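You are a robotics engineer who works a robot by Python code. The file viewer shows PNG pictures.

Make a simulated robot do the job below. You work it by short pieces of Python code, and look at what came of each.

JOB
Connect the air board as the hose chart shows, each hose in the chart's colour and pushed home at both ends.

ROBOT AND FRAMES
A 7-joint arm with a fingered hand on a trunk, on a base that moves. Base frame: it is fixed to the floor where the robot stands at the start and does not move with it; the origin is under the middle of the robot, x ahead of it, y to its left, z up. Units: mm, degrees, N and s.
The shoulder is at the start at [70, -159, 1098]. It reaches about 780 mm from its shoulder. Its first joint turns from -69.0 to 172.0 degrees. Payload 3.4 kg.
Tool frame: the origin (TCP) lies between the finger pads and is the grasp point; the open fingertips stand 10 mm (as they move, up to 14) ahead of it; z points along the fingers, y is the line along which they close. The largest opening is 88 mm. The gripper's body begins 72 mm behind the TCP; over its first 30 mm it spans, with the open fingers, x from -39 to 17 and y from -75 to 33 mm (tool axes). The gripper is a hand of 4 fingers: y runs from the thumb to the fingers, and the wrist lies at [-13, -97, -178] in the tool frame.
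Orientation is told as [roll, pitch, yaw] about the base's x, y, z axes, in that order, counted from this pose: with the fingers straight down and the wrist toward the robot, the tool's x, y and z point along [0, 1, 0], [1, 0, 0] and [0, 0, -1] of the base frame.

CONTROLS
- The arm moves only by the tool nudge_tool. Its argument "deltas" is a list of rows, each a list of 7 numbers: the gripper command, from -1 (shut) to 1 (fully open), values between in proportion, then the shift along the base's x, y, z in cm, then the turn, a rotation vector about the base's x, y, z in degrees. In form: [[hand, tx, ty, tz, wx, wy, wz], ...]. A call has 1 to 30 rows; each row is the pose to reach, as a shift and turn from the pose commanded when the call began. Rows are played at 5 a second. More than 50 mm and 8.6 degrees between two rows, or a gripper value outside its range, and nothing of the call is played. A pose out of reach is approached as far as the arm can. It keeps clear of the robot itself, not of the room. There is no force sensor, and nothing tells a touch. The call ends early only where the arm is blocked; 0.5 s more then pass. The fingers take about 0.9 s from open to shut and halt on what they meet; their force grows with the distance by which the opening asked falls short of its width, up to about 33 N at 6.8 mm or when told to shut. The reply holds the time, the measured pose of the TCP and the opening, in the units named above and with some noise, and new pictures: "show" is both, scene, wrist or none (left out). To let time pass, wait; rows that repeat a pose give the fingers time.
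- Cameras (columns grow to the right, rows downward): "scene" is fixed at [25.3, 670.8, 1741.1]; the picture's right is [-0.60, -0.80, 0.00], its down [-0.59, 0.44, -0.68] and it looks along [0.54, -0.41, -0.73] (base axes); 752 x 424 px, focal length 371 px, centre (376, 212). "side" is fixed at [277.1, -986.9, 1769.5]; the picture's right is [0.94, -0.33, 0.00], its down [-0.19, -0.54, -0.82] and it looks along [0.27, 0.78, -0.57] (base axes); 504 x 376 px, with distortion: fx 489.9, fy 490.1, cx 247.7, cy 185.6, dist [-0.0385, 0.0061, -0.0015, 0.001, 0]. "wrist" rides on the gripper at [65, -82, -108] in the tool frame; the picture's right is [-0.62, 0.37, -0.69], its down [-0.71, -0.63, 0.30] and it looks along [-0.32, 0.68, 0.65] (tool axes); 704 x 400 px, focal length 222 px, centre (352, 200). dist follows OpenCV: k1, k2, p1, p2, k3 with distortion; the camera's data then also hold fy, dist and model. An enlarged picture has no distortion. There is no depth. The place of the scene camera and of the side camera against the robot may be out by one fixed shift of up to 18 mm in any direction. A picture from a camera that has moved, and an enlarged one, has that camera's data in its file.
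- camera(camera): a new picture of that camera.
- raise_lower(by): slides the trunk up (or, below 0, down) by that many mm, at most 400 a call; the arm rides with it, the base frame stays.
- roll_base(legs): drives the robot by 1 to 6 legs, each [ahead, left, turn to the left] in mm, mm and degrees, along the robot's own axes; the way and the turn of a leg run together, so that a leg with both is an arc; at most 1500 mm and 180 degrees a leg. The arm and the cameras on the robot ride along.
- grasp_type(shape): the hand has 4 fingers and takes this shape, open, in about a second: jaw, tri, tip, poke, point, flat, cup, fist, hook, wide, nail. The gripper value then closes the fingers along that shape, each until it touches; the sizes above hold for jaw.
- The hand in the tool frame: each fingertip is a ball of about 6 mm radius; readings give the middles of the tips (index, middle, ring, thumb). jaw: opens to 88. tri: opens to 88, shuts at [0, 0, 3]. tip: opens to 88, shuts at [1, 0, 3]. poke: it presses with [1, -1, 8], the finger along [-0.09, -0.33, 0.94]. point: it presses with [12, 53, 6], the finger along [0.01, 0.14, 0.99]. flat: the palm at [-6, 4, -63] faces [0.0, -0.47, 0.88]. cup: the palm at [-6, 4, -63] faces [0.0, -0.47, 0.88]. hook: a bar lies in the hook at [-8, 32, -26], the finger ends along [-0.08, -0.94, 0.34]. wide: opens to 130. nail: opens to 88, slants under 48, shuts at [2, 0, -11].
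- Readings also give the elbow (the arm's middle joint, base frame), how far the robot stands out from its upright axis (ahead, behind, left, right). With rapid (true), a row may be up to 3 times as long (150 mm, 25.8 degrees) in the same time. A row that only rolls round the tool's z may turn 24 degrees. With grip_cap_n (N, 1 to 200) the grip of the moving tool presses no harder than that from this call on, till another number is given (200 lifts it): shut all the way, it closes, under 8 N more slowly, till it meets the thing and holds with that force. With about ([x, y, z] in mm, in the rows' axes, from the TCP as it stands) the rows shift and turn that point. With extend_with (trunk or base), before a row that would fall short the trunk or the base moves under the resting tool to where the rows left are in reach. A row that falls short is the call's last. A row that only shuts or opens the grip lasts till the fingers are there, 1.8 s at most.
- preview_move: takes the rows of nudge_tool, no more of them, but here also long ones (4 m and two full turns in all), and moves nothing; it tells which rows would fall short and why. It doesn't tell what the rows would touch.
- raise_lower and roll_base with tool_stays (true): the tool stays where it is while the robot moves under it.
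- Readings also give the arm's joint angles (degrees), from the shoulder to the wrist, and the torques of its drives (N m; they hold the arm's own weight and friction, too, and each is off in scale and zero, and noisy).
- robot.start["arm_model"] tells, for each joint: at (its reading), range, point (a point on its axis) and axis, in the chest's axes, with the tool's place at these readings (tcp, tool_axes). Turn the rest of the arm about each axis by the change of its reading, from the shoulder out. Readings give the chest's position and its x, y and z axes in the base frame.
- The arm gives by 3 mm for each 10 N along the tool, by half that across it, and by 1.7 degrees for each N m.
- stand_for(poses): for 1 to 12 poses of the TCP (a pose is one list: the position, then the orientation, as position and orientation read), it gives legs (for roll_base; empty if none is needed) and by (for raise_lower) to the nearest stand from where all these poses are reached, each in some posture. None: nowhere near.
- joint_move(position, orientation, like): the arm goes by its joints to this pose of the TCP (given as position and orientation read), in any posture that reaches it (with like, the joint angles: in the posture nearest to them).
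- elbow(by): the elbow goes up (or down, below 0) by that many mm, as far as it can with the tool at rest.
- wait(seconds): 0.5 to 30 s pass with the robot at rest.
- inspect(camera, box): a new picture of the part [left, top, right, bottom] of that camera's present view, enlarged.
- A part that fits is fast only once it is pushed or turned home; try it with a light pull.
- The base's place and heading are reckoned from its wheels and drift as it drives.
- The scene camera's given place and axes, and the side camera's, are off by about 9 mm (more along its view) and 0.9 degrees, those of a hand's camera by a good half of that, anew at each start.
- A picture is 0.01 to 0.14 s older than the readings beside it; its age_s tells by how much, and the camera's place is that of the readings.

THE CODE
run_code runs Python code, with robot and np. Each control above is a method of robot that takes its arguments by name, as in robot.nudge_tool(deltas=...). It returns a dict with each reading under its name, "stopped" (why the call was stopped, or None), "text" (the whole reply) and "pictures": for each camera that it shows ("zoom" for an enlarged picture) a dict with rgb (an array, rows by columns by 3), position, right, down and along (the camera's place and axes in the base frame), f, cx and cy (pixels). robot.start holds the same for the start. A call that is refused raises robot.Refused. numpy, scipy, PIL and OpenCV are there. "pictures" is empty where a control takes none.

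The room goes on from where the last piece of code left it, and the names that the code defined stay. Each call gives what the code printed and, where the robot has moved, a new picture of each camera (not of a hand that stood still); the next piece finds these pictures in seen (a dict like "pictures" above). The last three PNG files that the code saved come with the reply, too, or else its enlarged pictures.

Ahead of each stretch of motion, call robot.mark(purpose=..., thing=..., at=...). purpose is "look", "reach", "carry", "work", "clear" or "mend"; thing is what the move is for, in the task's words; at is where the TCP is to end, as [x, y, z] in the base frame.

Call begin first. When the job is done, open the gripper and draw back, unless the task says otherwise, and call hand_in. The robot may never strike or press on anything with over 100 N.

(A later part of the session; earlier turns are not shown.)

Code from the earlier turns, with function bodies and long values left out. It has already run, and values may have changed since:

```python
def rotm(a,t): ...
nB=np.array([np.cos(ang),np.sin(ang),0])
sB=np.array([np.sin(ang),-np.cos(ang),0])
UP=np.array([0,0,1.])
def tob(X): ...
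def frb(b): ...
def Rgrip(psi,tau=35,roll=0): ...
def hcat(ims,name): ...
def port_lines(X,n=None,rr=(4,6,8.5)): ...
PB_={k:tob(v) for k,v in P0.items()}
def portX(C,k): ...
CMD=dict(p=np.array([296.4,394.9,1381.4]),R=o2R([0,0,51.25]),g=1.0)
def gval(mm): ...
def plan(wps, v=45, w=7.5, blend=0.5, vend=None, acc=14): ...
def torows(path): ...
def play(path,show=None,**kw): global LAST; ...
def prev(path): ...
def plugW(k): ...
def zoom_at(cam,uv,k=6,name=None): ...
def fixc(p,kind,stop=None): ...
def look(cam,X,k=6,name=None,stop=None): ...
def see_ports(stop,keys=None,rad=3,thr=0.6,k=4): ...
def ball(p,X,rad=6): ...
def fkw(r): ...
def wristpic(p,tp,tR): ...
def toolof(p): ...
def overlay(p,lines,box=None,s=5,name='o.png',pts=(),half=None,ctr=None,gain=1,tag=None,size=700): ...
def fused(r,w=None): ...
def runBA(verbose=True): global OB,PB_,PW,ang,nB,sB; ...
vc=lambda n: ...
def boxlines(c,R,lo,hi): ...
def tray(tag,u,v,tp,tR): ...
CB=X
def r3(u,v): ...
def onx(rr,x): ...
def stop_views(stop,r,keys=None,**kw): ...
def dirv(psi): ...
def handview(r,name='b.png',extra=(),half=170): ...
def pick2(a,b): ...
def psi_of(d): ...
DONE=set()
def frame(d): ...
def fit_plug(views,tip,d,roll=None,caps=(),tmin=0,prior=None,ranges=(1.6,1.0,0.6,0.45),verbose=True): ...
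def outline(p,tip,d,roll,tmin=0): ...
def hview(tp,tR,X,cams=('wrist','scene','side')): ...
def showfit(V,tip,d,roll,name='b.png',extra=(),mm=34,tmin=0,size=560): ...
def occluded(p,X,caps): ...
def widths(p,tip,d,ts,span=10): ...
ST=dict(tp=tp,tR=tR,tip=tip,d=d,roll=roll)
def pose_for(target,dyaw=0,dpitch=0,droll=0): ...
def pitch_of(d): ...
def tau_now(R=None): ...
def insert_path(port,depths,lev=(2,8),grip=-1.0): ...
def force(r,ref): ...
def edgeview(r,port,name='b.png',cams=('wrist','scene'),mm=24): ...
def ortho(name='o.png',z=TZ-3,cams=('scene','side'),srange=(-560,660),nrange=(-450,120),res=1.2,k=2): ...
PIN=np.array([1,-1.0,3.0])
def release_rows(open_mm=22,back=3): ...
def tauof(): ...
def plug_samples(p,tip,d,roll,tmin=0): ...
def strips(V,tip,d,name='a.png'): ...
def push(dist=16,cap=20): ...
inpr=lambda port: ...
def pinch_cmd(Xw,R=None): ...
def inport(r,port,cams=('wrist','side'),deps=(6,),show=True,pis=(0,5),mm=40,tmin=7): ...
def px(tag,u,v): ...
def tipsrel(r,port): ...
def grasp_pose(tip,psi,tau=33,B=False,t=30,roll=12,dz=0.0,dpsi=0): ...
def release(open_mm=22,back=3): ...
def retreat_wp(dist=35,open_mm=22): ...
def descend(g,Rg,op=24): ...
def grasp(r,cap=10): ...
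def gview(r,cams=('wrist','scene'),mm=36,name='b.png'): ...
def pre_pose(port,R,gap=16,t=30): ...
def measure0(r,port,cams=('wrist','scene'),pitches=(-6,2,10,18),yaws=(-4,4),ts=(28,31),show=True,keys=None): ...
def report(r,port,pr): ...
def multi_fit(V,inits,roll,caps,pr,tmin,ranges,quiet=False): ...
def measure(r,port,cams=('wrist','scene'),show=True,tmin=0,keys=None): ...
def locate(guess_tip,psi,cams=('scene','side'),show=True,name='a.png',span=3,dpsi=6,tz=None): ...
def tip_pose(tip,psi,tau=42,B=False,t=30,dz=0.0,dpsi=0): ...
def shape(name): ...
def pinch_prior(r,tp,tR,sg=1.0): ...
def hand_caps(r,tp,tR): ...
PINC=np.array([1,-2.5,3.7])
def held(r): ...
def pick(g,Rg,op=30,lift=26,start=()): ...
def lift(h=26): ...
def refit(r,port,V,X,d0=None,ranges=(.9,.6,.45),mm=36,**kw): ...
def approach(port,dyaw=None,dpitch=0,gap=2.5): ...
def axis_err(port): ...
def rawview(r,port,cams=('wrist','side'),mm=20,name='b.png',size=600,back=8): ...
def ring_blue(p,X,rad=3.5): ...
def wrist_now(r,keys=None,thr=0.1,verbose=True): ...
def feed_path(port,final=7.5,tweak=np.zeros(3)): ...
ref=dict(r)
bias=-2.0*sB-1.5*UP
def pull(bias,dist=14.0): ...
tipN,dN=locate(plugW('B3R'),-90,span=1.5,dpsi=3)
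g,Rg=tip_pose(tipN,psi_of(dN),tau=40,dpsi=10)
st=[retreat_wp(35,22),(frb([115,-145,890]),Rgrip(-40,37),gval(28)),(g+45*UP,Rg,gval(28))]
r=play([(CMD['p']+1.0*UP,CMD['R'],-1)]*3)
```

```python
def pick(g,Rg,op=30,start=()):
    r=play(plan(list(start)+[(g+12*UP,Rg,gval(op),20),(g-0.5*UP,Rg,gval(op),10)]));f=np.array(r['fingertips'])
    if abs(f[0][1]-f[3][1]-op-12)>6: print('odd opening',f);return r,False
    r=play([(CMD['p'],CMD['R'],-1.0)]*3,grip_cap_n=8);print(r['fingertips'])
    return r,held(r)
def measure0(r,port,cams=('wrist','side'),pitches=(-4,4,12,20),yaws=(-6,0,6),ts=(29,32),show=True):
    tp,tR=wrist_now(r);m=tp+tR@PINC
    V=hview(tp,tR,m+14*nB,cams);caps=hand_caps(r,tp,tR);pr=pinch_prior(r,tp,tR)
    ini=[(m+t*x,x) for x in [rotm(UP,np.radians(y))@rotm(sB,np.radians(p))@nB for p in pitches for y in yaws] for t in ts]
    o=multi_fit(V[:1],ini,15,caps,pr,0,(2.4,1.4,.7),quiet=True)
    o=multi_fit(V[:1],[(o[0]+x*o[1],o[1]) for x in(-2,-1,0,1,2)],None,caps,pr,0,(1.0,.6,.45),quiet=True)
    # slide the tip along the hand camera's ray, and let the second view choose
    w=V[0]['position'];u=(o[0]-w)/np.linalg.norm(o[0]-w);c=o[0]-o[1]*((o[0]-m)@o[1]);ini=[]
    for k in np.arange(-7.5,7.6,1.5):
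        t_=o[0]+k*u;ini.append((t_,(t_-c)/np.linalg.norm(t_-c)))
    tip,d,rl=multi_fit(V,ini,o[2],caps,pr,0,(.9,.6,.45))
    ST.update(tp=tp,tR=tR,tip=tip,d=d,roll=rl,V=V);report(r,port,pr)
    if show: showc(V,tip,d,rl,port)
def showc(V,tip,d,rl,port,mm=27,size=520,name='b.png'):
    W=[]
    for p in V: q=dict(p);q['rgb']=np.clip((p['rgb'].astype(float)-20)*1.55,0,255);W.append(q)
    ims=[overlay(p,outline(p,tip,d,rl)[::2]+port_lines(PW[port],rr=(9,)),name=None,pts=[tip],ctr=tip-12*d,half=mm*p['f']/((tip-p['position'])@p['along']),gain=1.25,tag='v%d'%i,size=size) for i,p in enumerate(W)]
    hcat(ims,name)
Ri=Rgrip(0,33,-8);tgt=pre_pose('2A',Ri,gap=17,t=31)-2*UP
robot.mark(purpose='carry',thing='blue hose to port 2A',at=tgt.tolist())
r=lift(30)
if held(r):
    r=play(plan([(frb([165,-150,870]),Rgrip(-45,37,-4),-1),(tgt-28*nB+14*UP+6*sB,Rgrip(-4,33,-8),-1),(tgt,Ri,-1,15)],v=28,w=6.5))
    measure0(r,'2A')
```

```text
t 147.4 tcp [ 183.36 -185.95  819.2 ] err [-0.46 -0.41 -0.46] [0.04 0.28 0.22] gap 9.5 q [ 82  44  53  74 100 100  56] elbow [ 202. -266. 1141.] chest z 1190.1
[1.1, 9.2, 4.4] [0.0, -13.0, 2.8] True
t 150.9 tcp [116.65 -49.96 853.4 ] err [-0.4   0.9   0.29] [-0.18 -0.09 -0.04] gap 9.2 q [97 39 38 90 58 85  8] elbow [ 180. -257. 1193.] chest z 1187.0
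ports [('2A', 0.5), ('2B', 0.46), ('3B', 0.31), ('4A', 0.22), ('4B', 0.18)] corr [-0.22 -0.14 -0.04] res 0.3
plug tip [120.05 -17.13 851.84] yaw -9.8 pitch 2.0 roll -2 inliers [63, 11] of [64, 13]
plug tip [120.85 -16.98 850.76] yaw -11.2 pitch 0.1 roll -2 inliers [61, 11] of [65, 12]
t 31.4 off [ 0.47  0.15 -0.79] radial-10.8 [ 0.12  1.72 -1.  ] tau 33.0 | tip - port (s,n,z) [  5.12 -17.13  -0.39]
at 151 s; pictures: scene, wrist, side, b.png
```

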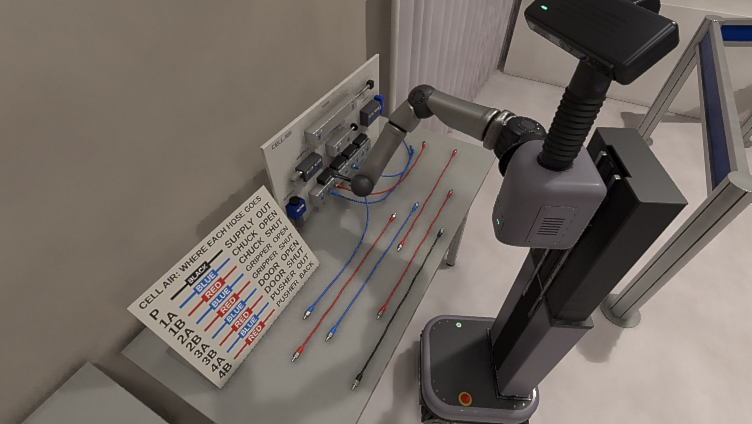

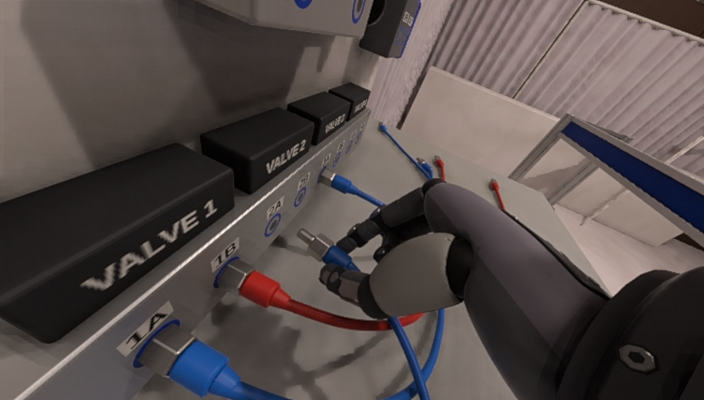

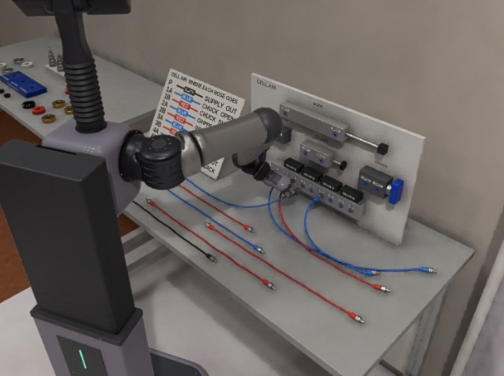

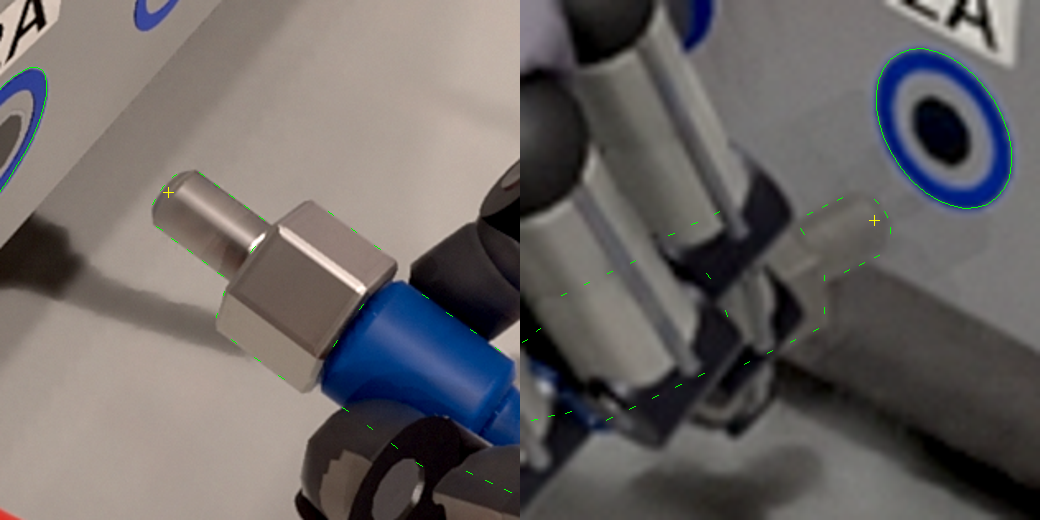

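```python
import inspect as _i
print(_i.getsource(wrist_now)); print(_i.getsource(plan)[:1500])
r=approach('2A')
measure(r,'2A',cams=('wrist','side'))
print(axis_err('2A'))
showc(ST['V'],ST['tip'],ST['d'],ST['roll'],'2A')
```

```text
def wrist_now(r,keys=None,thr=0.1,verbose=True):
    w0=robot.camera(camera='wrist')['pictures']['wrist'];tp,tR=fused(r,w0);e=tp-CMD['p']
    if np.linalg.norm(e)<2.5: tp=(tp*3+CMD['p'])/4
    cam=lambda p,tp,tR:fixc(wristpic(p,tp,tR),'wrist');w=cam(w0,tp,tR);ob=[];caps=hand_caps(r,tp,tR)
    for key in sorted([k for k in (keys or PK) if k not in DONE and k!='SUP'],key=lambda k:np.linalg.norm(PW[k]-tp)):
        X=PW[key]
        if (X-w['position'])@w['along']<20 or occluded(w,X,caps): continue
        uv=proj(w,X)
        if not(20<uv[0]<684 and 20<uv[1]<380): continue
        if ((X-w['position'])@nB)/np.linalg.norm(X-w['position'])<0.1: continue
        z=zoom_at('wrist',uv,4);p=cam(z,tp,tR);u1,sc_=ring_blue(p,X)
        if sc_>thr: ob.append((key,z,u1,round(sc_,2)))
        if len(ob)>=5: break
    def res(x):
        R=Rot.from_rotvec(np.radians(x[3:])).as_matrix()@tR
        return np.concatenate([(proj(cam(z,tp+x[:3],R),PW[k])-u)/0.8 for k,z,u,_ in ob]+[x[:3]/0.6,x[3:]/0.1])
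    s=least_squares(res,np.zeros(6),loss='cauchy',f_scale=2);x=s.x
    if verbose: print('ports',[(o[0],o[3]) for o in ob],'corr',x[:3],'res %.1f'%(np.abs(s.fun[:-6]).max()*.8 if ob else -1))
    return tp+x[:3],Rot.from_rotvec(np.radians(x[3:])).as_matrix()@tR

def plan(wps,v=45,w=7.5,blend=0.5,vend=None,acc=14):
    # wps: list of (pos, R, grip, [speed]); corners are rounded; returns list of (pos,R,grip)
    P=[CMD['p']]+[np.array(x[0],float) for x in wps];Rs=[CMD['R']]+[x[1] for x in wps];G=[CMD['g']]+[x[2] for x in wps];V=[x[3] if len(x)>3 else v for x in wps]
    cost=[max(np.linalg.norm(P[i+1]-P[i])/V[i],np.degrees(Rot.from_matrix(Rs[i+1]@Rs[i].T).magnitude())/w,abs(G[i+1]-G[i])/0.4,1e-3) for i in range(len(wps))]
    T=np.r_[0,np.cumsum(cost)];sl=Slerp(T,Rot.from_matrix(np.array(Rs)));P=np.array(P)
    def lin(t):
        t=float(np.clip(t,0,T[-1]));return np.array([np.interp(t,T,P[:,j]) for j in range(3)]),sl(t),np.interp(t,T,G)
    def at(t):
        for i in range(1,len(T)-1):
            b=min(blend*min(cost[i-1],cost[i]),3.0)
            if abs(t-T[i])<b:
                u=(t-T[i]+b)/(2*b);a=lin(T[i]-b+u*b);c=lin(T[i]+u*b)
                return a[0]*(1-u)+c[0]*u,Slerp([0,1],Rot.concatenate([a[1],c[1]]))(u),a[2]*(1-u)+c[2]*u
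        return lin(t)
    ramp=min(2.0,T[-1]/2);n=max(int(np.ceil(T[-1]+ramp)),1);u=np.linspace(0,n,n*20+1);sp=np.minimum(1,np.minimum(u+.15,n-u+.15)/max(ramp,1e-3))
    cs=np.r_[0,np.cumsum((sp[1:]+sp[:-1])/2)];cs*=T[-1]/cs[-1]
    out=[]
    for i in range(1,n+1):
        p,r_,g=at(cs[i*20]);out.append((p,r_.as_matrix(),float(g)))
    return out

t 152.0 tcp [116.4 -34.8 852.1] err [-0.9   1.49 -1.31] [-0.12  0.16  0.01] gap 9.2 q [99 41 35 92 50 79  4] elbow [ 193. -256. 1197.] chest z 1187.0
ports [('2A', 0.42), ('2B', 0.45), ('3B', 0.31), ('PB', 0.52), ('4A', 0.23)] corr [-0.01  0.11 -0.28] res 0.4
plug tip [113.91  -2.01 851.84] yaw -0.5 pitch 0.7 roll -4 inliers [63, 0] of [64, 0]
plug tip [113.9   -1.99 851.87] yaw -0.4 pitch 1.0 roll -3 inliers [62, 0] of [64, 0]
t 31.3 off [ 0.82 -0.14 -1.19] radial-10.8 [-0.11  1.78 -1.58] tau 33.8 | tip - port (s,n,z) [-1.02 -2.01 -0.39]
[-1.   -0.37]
at 152 s; pictures: scene, wrist, side, b.png
```

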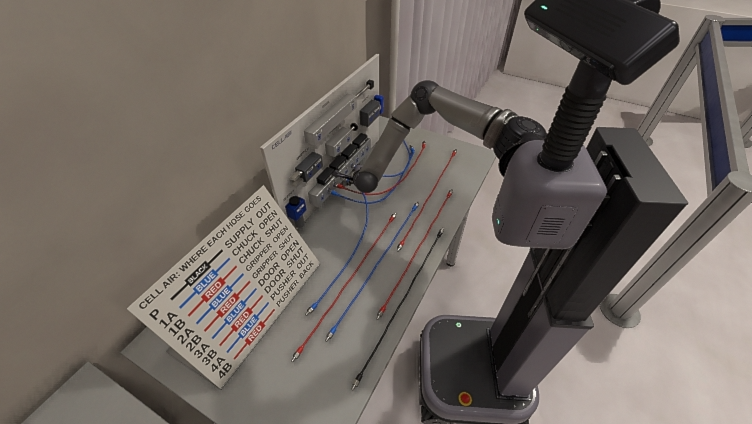

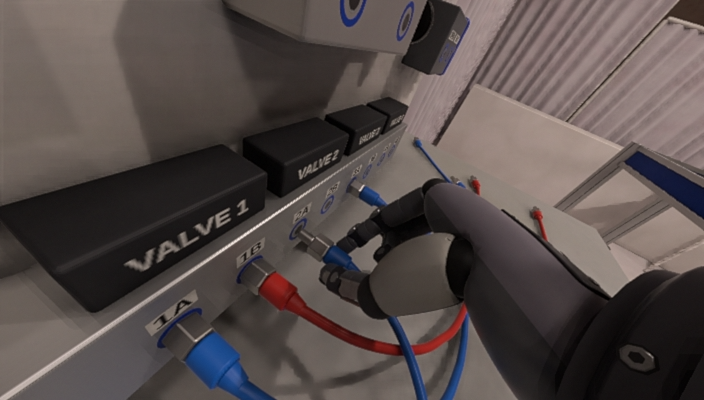

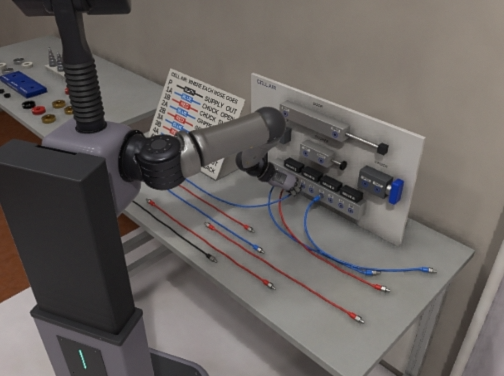

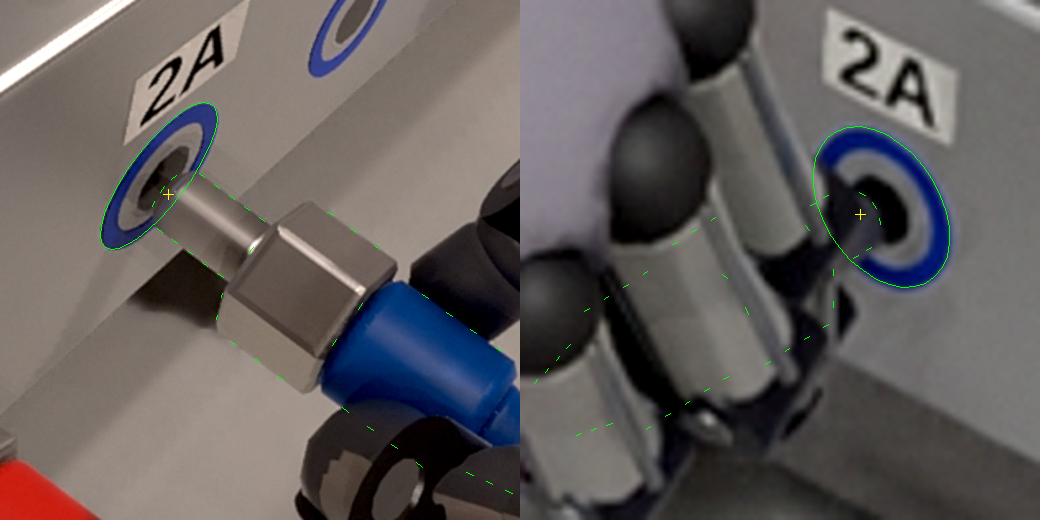

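```python
robot.mark(purpose='work',thing='blue hose into port 2A',at=(CMD['p']+20*nB).tolist())
ref=dict(r); r=play(feed_path('2A'));print(force(r,ref));V=rawview(r,'2A')
```

```text
t 153.5 tcp [118.33 -28.84 854.2 ] err [-0.3  -2.06  0.01] [-0.09  0.3  -0.01] gap 7.0 q [99 41 35 90 51 77  3] elbow [ 193. -256. 1197.] chest z 1187.1
[ 0.05  4.84 -0.6 ]
ports [('2A', 0.37), ('2B', 0.42), ('3B', 0.27), ('PB', 0.51), ('4A', 0.19)] corr [ 0.18 -0.49 -0.07] res 0.2
at 154 s; pictures: scene, wrist, side, b.png
```

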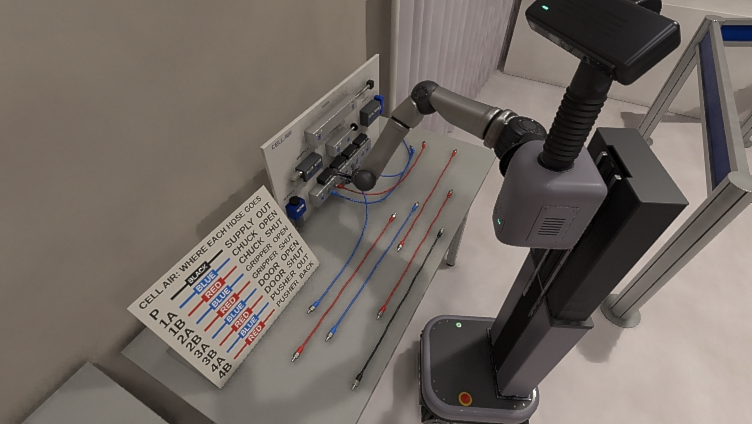

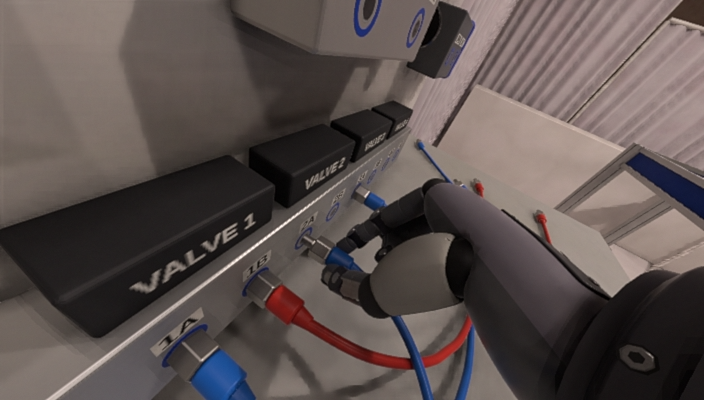

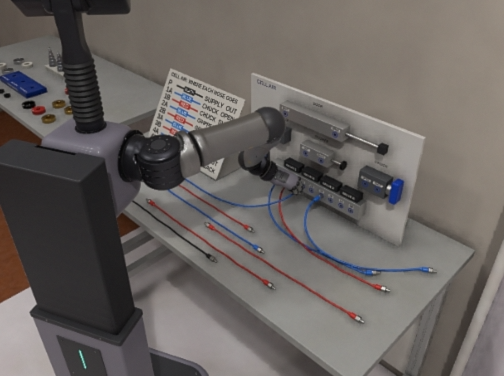

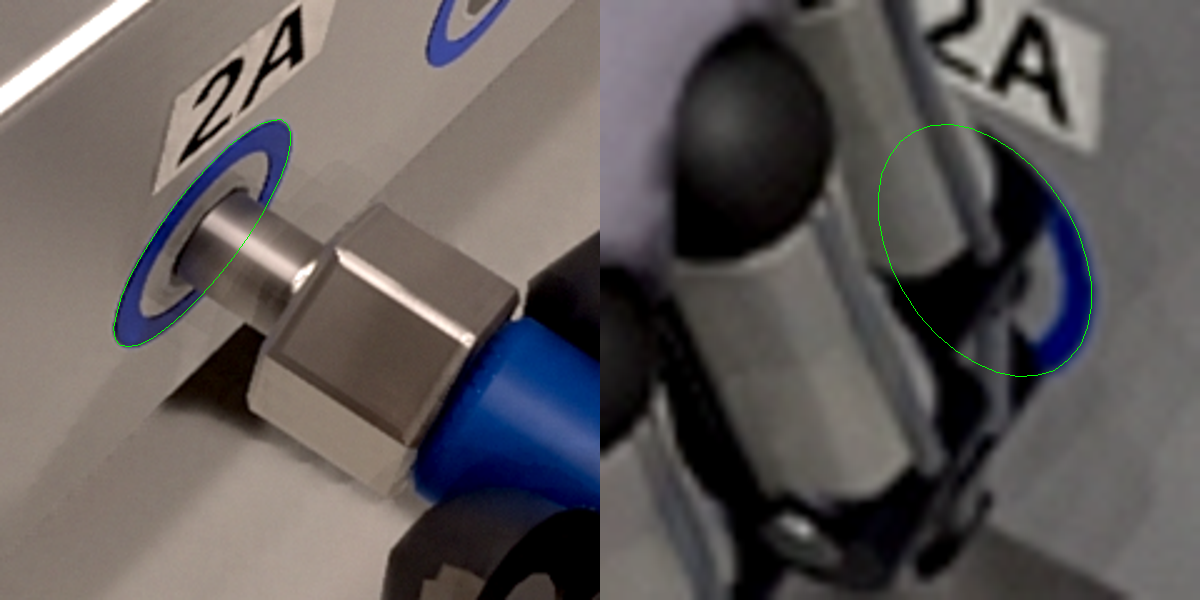

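```python
def staged(port,bias=None,xs1=(0,.5,3,6,8),xs2=(8,10,12,14,15),caps=(15,21)):
    global BIAS,C0
    c=CMD['p'].copy();b=-2*sB-1.5*UP if bias is None else bias;BIAS=b;C0=c
    r=play([(c+nB*x+b*x/15,CMD['R'],-1) for x in xs1],grip_cap_n=caps[0]);F=force(r,ref);print('F',F,r['fingertips'][0],r['fingertips'][3])
    if abs(F[2])<3.5 and held(r):
        r=play([(c+nB*x+b*x/15,CMD['R'],-1) for x in xs2],grip_cap_n=caps[1]);F=force(r,ref);print('F',F,r['fingertips'][0],r['fingertips'][3])
    return r
r=staged('2A');V=rawview(r,'2A')
```

```text
t 154.9 tcp [118.79 -24.49 852.9 ] err [ 1.23 -5.72 -0.49] [-0.27  0.54 -0.15] gap 7.2 q [98 41 35 89 51 77  2] elbow [ 187. -256. 1198.] chest z 1187.3
F [-0.79 11.63 -0.67] [0.7, 7.9, 2.4] [0.1, -12.0, 1.9]
t 156.2 tcp [119.18 -22.79 853.1 ] err [  2.55 -11.01   0.41] [-0.41  0.56 -0.36] gap 6.1 q [98 40 35 87 52 76  1] elbow [ 187. -258. 1196.] chest z 1187.2
F [-2.68 23.13 -3.78] [1.4, 8.1, 3.2] [-3.8, -10.6, 1.9]
ports [('2A', 0.3), ('2B', 0.36), ('3B', 0.21), ('PB', 0.49), ('4A', 0.16)] corr [ 0.15 -0.41 -0.1 ] res 0.2
at 156 s; pictures: scene, wrist, side, b.png
```

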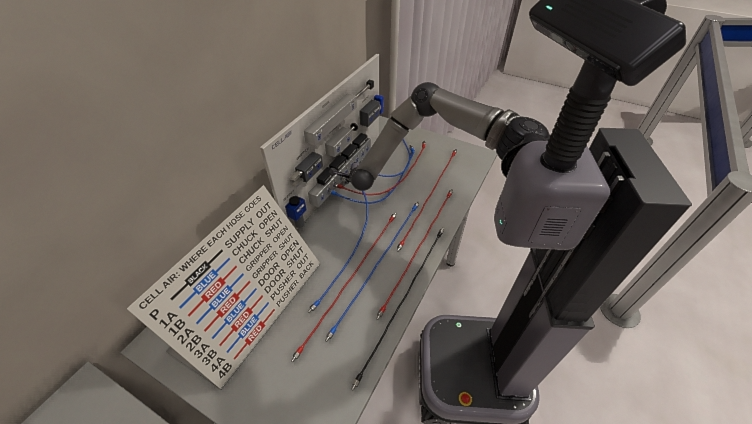

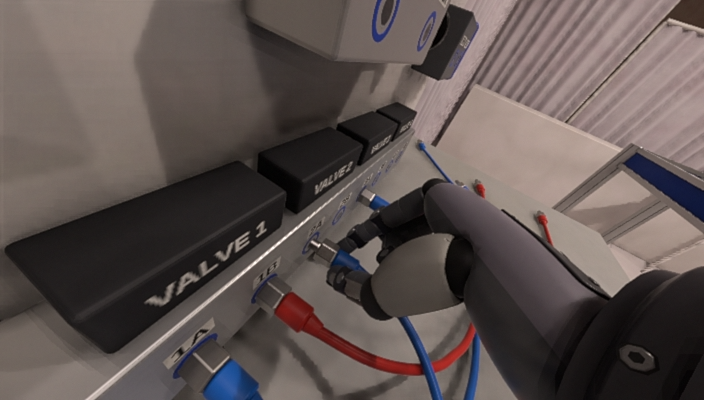

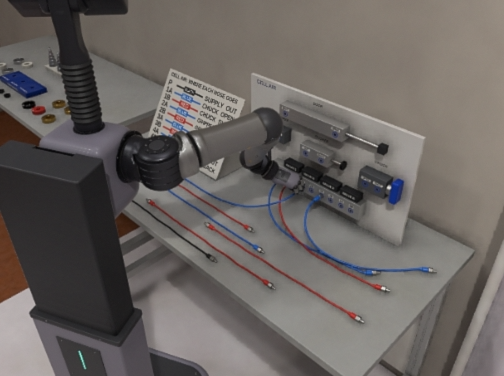

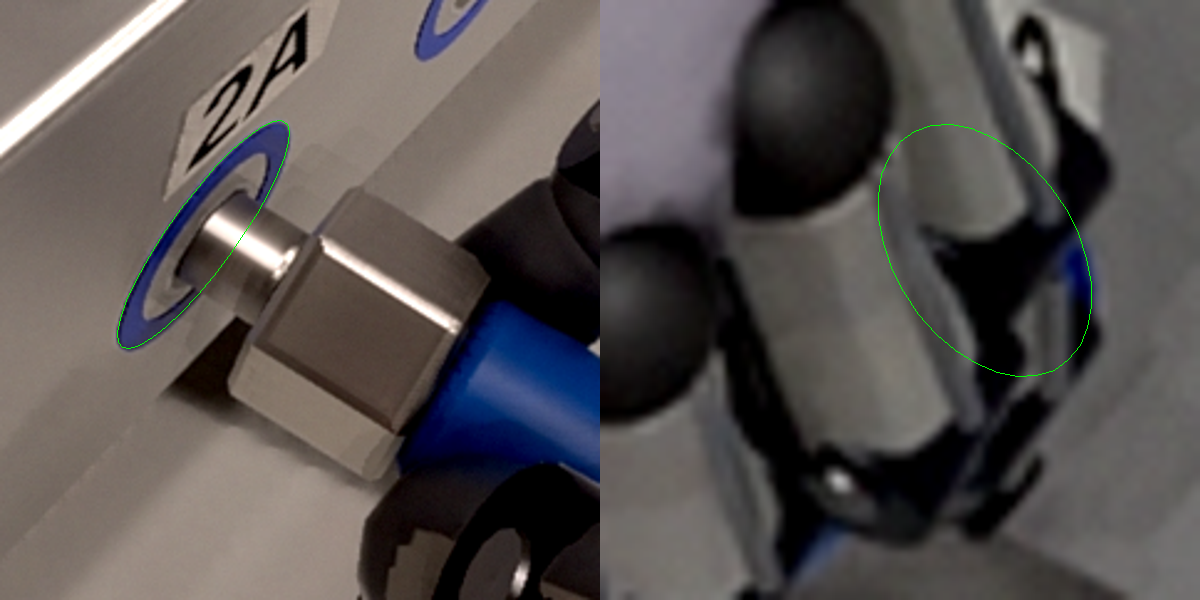

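```python
o=inport(r,'2A',cams=('wrist','scene'),deps=(5,6),pis=(-5,0,5))
tipsrel(r,'2A')
```

```text
ports [('2A', 0.3), ('2B', 0.35), ('3B', 0.21), ('PB', 0.49), ('4A', 0.16)] corr [ 0.15 -0.41 -0.1 ] res 0.2
plug tip [114.48   6.07 852.27] yaw 6.9 pitch 3.6 roll 54 inliers [42, 18] of [43, 22]
plug tip [114.1    6.27 852.66] yaw 8.3 pitch 5.2 roll 53 inliers [41, 18] of [42, 21]
tips rel port [ 11.79 -18.2    0.62] [ -5.4  -26.25  -3.65] tool err [  2.4  -10.65   0.97]
ports [('2A', 0.3), ('2B', 0.35), ('3B', 0.21), ('PB', 0.49), ('4A', 0.16)] corr [ 0.15 -0.41 -0.1 ] res 0.2
tips rel port [[11.8, -18.2, 0.6], [2.2, -55.4, 38.6], [-5.4, -26.3, -3.6]] tool err [  2.4  -10.65   0.97]
at 156 s; pictures: b.png
```

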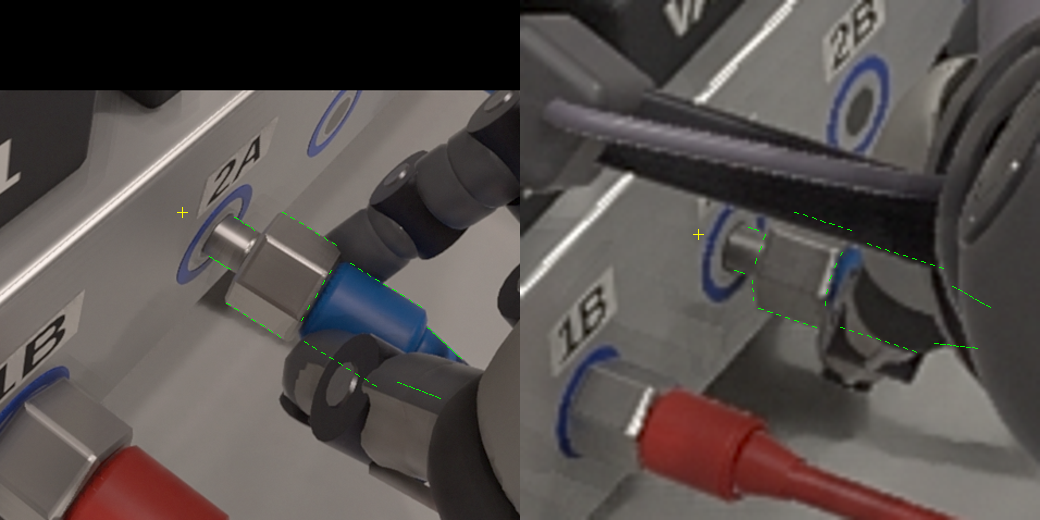

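```python
def about(Q,shift,P=None):
    P=PINC if P is None else P;m=CMD['p']+CMD['R']@P;R=Q@CMD['R'];return m+shift-R@P,R
def hyaw(R=None):
    R=CMD['R'] if R is None else R;y=R[:,1];return np.degrees(np.arctan2(y@nB,y@sB))
print('hand yaw',hyaw())
robot.mark(purpose='mend',thing='blue hose cocked in port 2A',at=(CMD['p']-6*nB).tolist())
rows=[(*about(rotm(UP,np.radians(-11*k)),(-7*nB-1.5*sB+1.5*UP)*min(1,k*1.5)),-1) for k in(.25,.5,.75,1)]
r=play(rows,grip_cap_n=13);print(force(r,ref),r['fingertips'],hyaw())
inport(r,'2A',cams=('wrist','scene'),deps=(5,6),pis=(-5,0,5))
```

```text
hand yaw 9.82915514587472
t 157.5 tcp [114.62 -23.23 855.3 ] err [ 0.01 -4.    1.11] [-0.21  0.45  0.16] gap 6.6 q [95 36 39 80 61 82  3] elbow [ 165. -255. 1189.] chest z 1187.1
[-1.53  6.9  -0.99] [[1.7, 8.8, 3.8], [-6.9, -2.1, -49.2], [-21.5, -2.9, -54.6], [-3.8, -10.6, 1.9]] -1.1708448541252787
ports [('2A', 0.13), ('2B', 0.18), ('PB', 0.31)] corr [ 0.55 -1.17 -0.39] res 0.4
plug tip [114.68   7.05 852.32] yaw -0.6 pitch 1.9 roll -3 inliers [42, 2] of [42, 2]
plug tip [114.62   7.01 852.39] yaw -0.9 pitch 1.6 roll -9 inliers [42, 1] of [42, 1]
tips rel port [  9.58 -19.45   0.81] [ -9.53 -24.8   -3.21] tool err [ 0.82 -3.56 -0.09]
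at 157 s; pictures: scene, wrist, side, b.png
```

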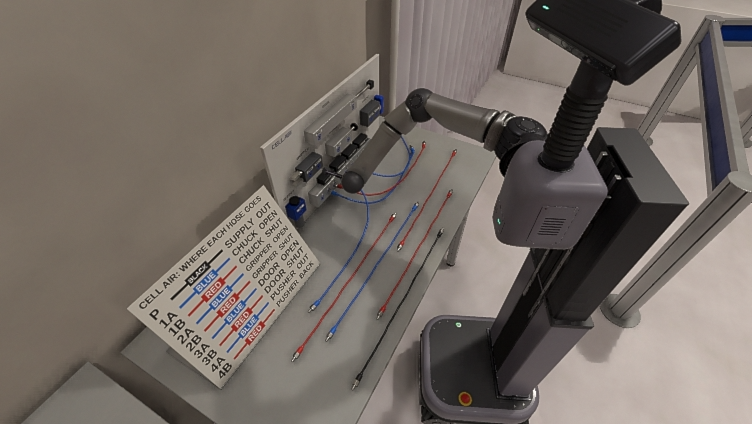

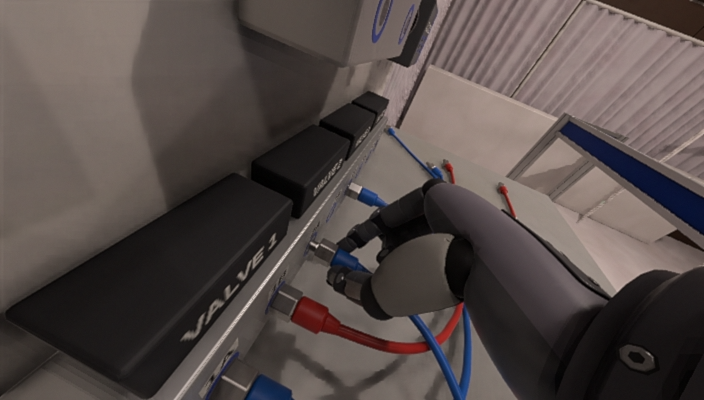

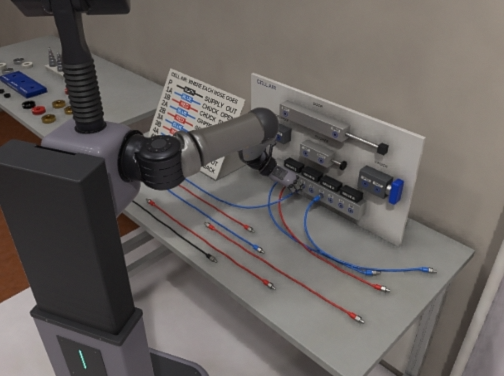

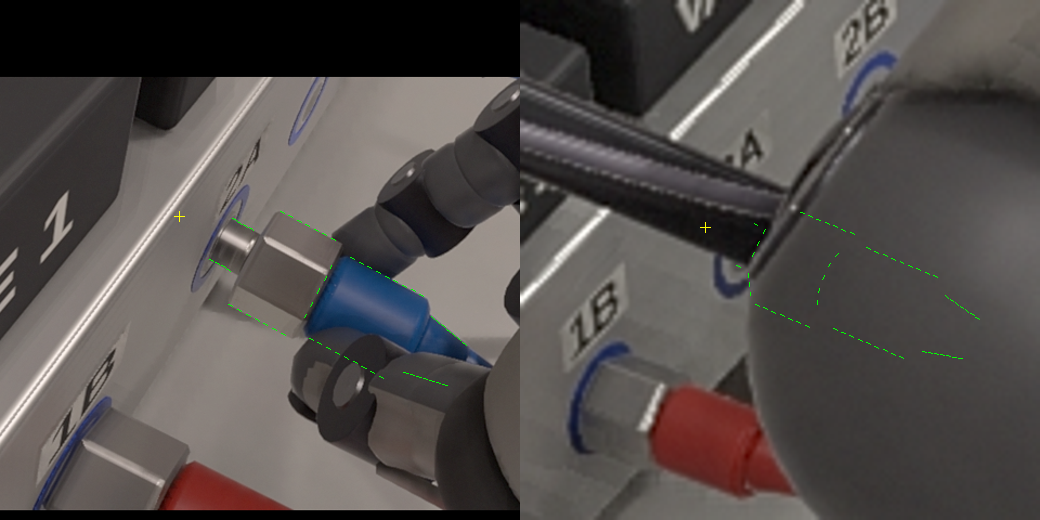

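```python
robot.mark(purpose='work',thing='blue hose into port 2A',at=(CMD['p']+8*nB).tolist())
c=CMD['p'].copy();BIAS=-2.5*sB-0.7*UP
r=play([(c+nB*x+BIAS*x/11,CMD['R'],-1) for x in(0,2,4.5,7,9,10.5)],grip_cap_n=20);print(force(r,ref),r['fingertips'])
V=rawview(r,'2A')
```

```text
t 159.0 tcp [113.98 -15.45 855.9 ] err [ 1.76 -6.73  2.38] [-0.03  0.31 -0.51] gap 5.4 q [94 35 40 77 62 81  2] elbow [ 158. -257. 1184.] chest z 1187.5
[-4.56 16.07 -3.97] [[1.7, 8.8, 3.8], [-6.9, -2.1, -49.2], [-21.5, -2.9, -54.6], [-5.2, -9.6, 0.7]]
ports [('PO', 0.3)] corr [-0.32 -0.22 -0.24] res 0.0
at 159 s; pictures: scene, wrist, side, b.png
```

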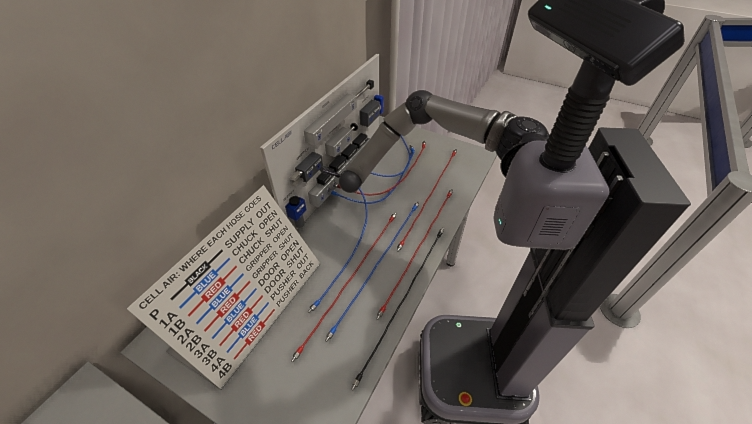

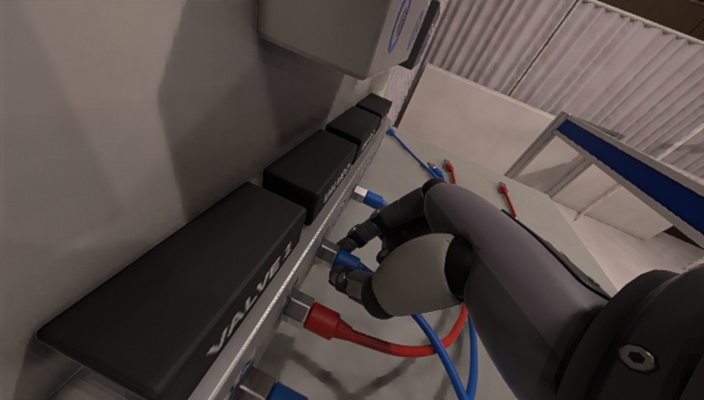

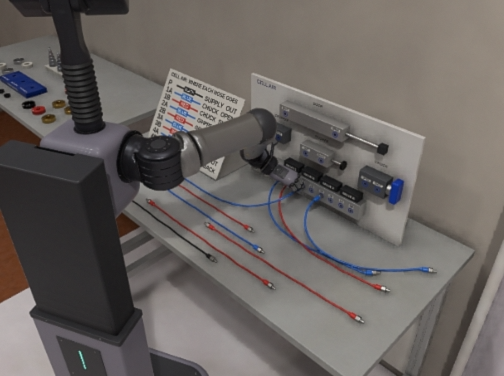

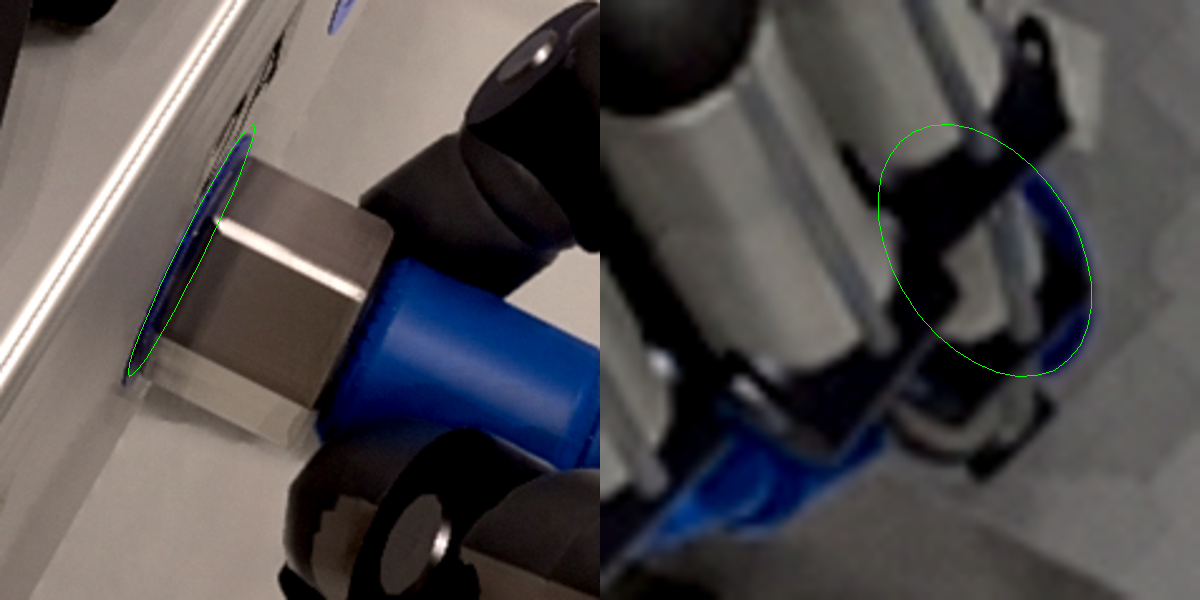

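```python
r=pull(BIAS,dist=12);V=rawview(r,'2A')
ortho()
tip,d=locate(plugW('R2R'),-90)
print(tob(tip),psi_of(d))
```

```text
t 160.1 tcp [115.52 -18.21 855.4 ] err [0.8  2.51 1.18] [ 0.13 -0.05 -0.25] gap 5.4 q [95 36 39 80 61 82  3] elbow [ 164. -255. 1186.] chest z 1186.8
pull F [-1.65 -2.3  -2.3 ]
ports [('2A', 0.12), ('2B', 0.14), ('PB', 0.27)] corr [ 0.79 -0.32 -0.31] res 0.8
plug tip [ 111.41 -221.46  787.16] yaw -89.7 pitch -0.0 roll -0 inliers [63, 61] of [67, 62]
plug tip [ 111.23 -221.48  787.18] yaw -89.7 pitch 0.1 roll -1 inliers [63, 57] of [70, 61]
[ 111.41 -221.46  787.16] -89.70413872092692
at 160 s; pictures: scene, wrist, side, b.png, o.png, a.png
```

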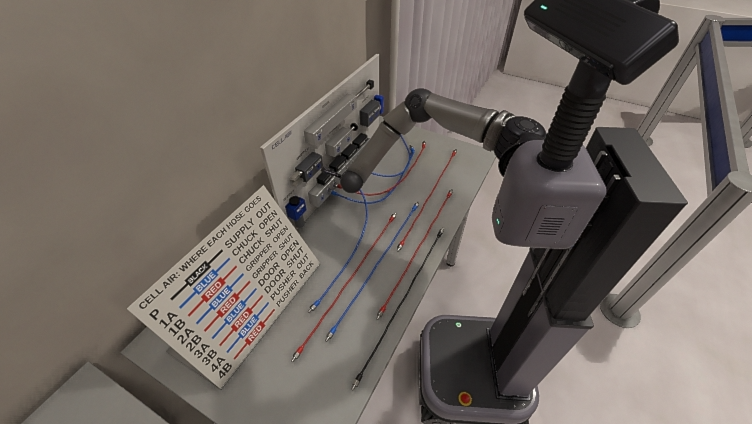

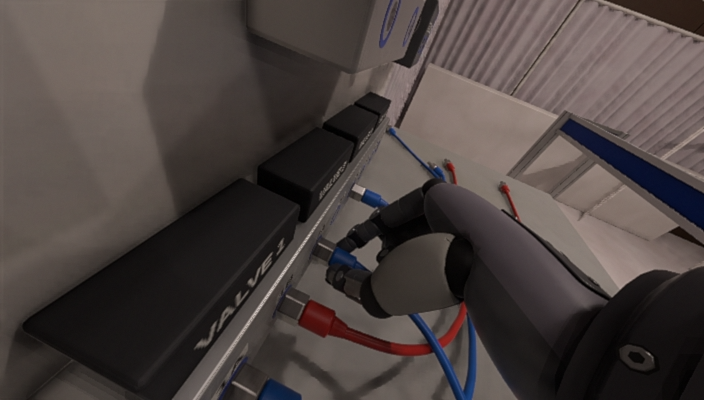

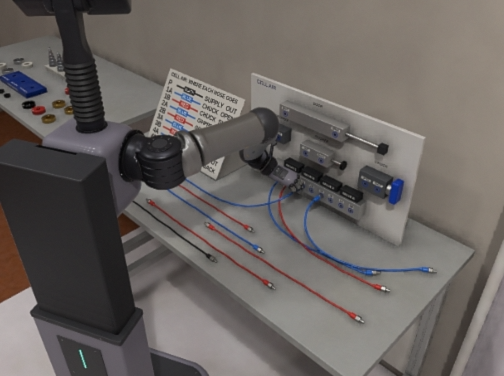

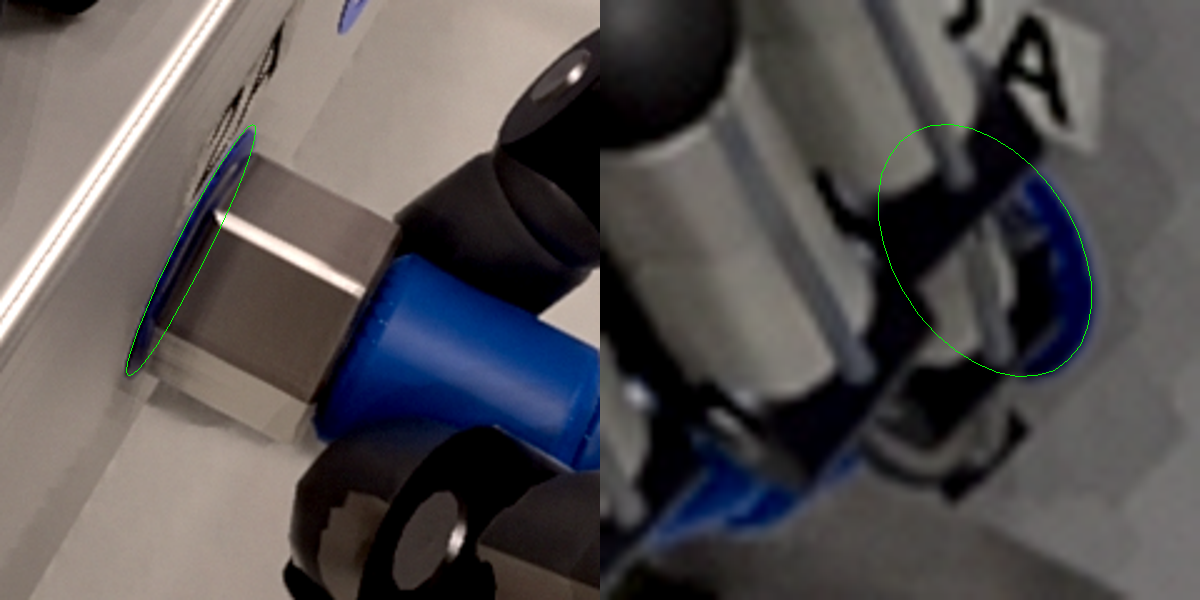

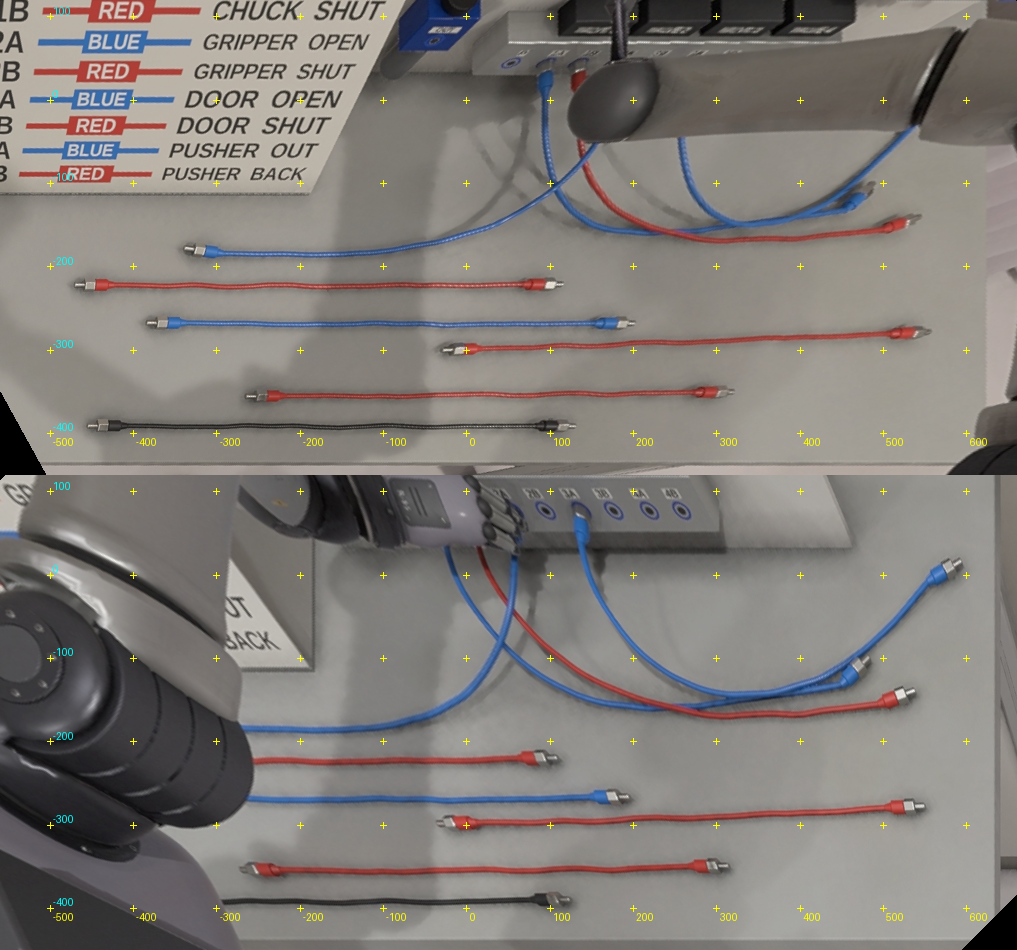

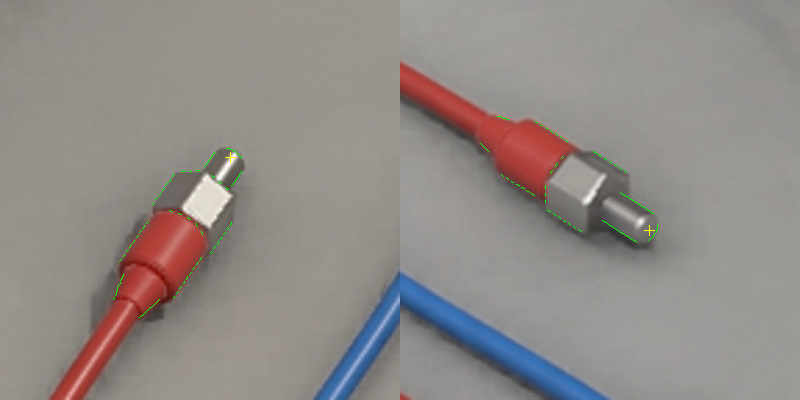

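```python
BOX={'board':([-158,36,781],[462,60,1150]),'man':([-28,0,828],[335,36,908]),'grip':([-62,0,972],[27,36,1016]),'push':([90,0,960],[245,36,1002]),'chuck':([313,0,935],[440,36,1003]),'door':([1,0,1060],[385,36,1107]),'sup':([-138,0,862],[-84,36,935])}
print('CB',CB,'PIN',PIN,'PINC',PINC)
HS=[('cam',CB,17),('wrist',[-13,-97,-178],40),('w2',[-13,-70,-142],38),('palm',[-10,-35,-100],27),('palm2',[-10,0,-80],27),('kn1',[-8,3,-32],11),('kn2',[-9,20,-30],10),('kn3',[-9,24,-48],11),('kn4',[-10,27,-66],12),('kn5',[-24,8,-35],13),('kn6',[-27,22,-48],12),('th',[0,-33,-42],12),('th2',[0,-35,-75],16),('ix',[6,24,-31],9),('ix2',[9.5,25.7,-67],11),('camarm',[40,-90,-140],14)]
def clear(path,skip=(),verbose=True):
    worst={}
    for i,(p,R,g) in enumerate(path):
        for nm,C,rad in HS:
            X=tob(p+R@np.array(C,float));ds={k:np.linalg.norm(np.maximum(0,np.maximum(np.array(lo)-X,X-np.array(hi)))) for k,(lo,hi) in BOX.items()}
            ds['table']=X[2]-781
            a=np.array([-107,781.]);b=np.array([36,1046.]);u=np.clip((X[1:]-a)@(b-a)/((b-a)@(b-a)),0,1);ds['chart']=np.hypot(np.linalg.norm(X[1:]-a-u*(b-a)),max(0,X[0]+188,-601-X[0]))
            for k in DONE:
                if k in skip: continue
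                P=PB_[k];ds['plug'+k]=np.linalg.norm(X-np.array([P[0],np.clip(X[1],-45,0),P[2]]))-8
            for k,v in ds.items():
                if v-rad<worst.get(k,(1e9,))[0]: worst[k]=(round(v-rad,1),nm,i)
    w=sorted(worst.items(),key=lambda x:x[1][0])[:4]
    if verbose: print('clear',w)
    return w[0][1][0]
TIP=tip;g,Rg=tip_pose(tip,psi_of(d),tau=41)
c0=CMD['p'].copy()
wps=[retreat_wp(35,22),(frb([112,-110,905]),Rgrip(-22,36,-4),gval(26),40),(g+55*UP+20*nB,Rgrip(-80,41),gval(28),40)]
path=plan(wps+[(g+12*UP,Rg,gval(28),20),(g-0.5*UP,Rg,gval(28),10)]);clear(path);prev(path)
```

```text
CB [  72.03  -95.92 -126.24] PIN [ 1. -1.  3.] PINC [ 1.  -2.5  3.7]
clear [('table', (np.float64(5.6), 'kn5', 17)), ('grip', (np.float64(13.9), 'cam', 0)), ('plug1B', (np.float64(17.2), 'th', 0)), ('man', (np.float64(28.2), 'ix', 0))]
18 rows; every row is in reach
fingertips at the last pose, as now bent (base frame): [[670.0, 131.0, 786.0], [662.0, 172.0, 821.0], [656.0, 186.0, 816.0], [687.0, 143.0, 786.0]]
at 160 s; pictures: scene, wrist, side
```

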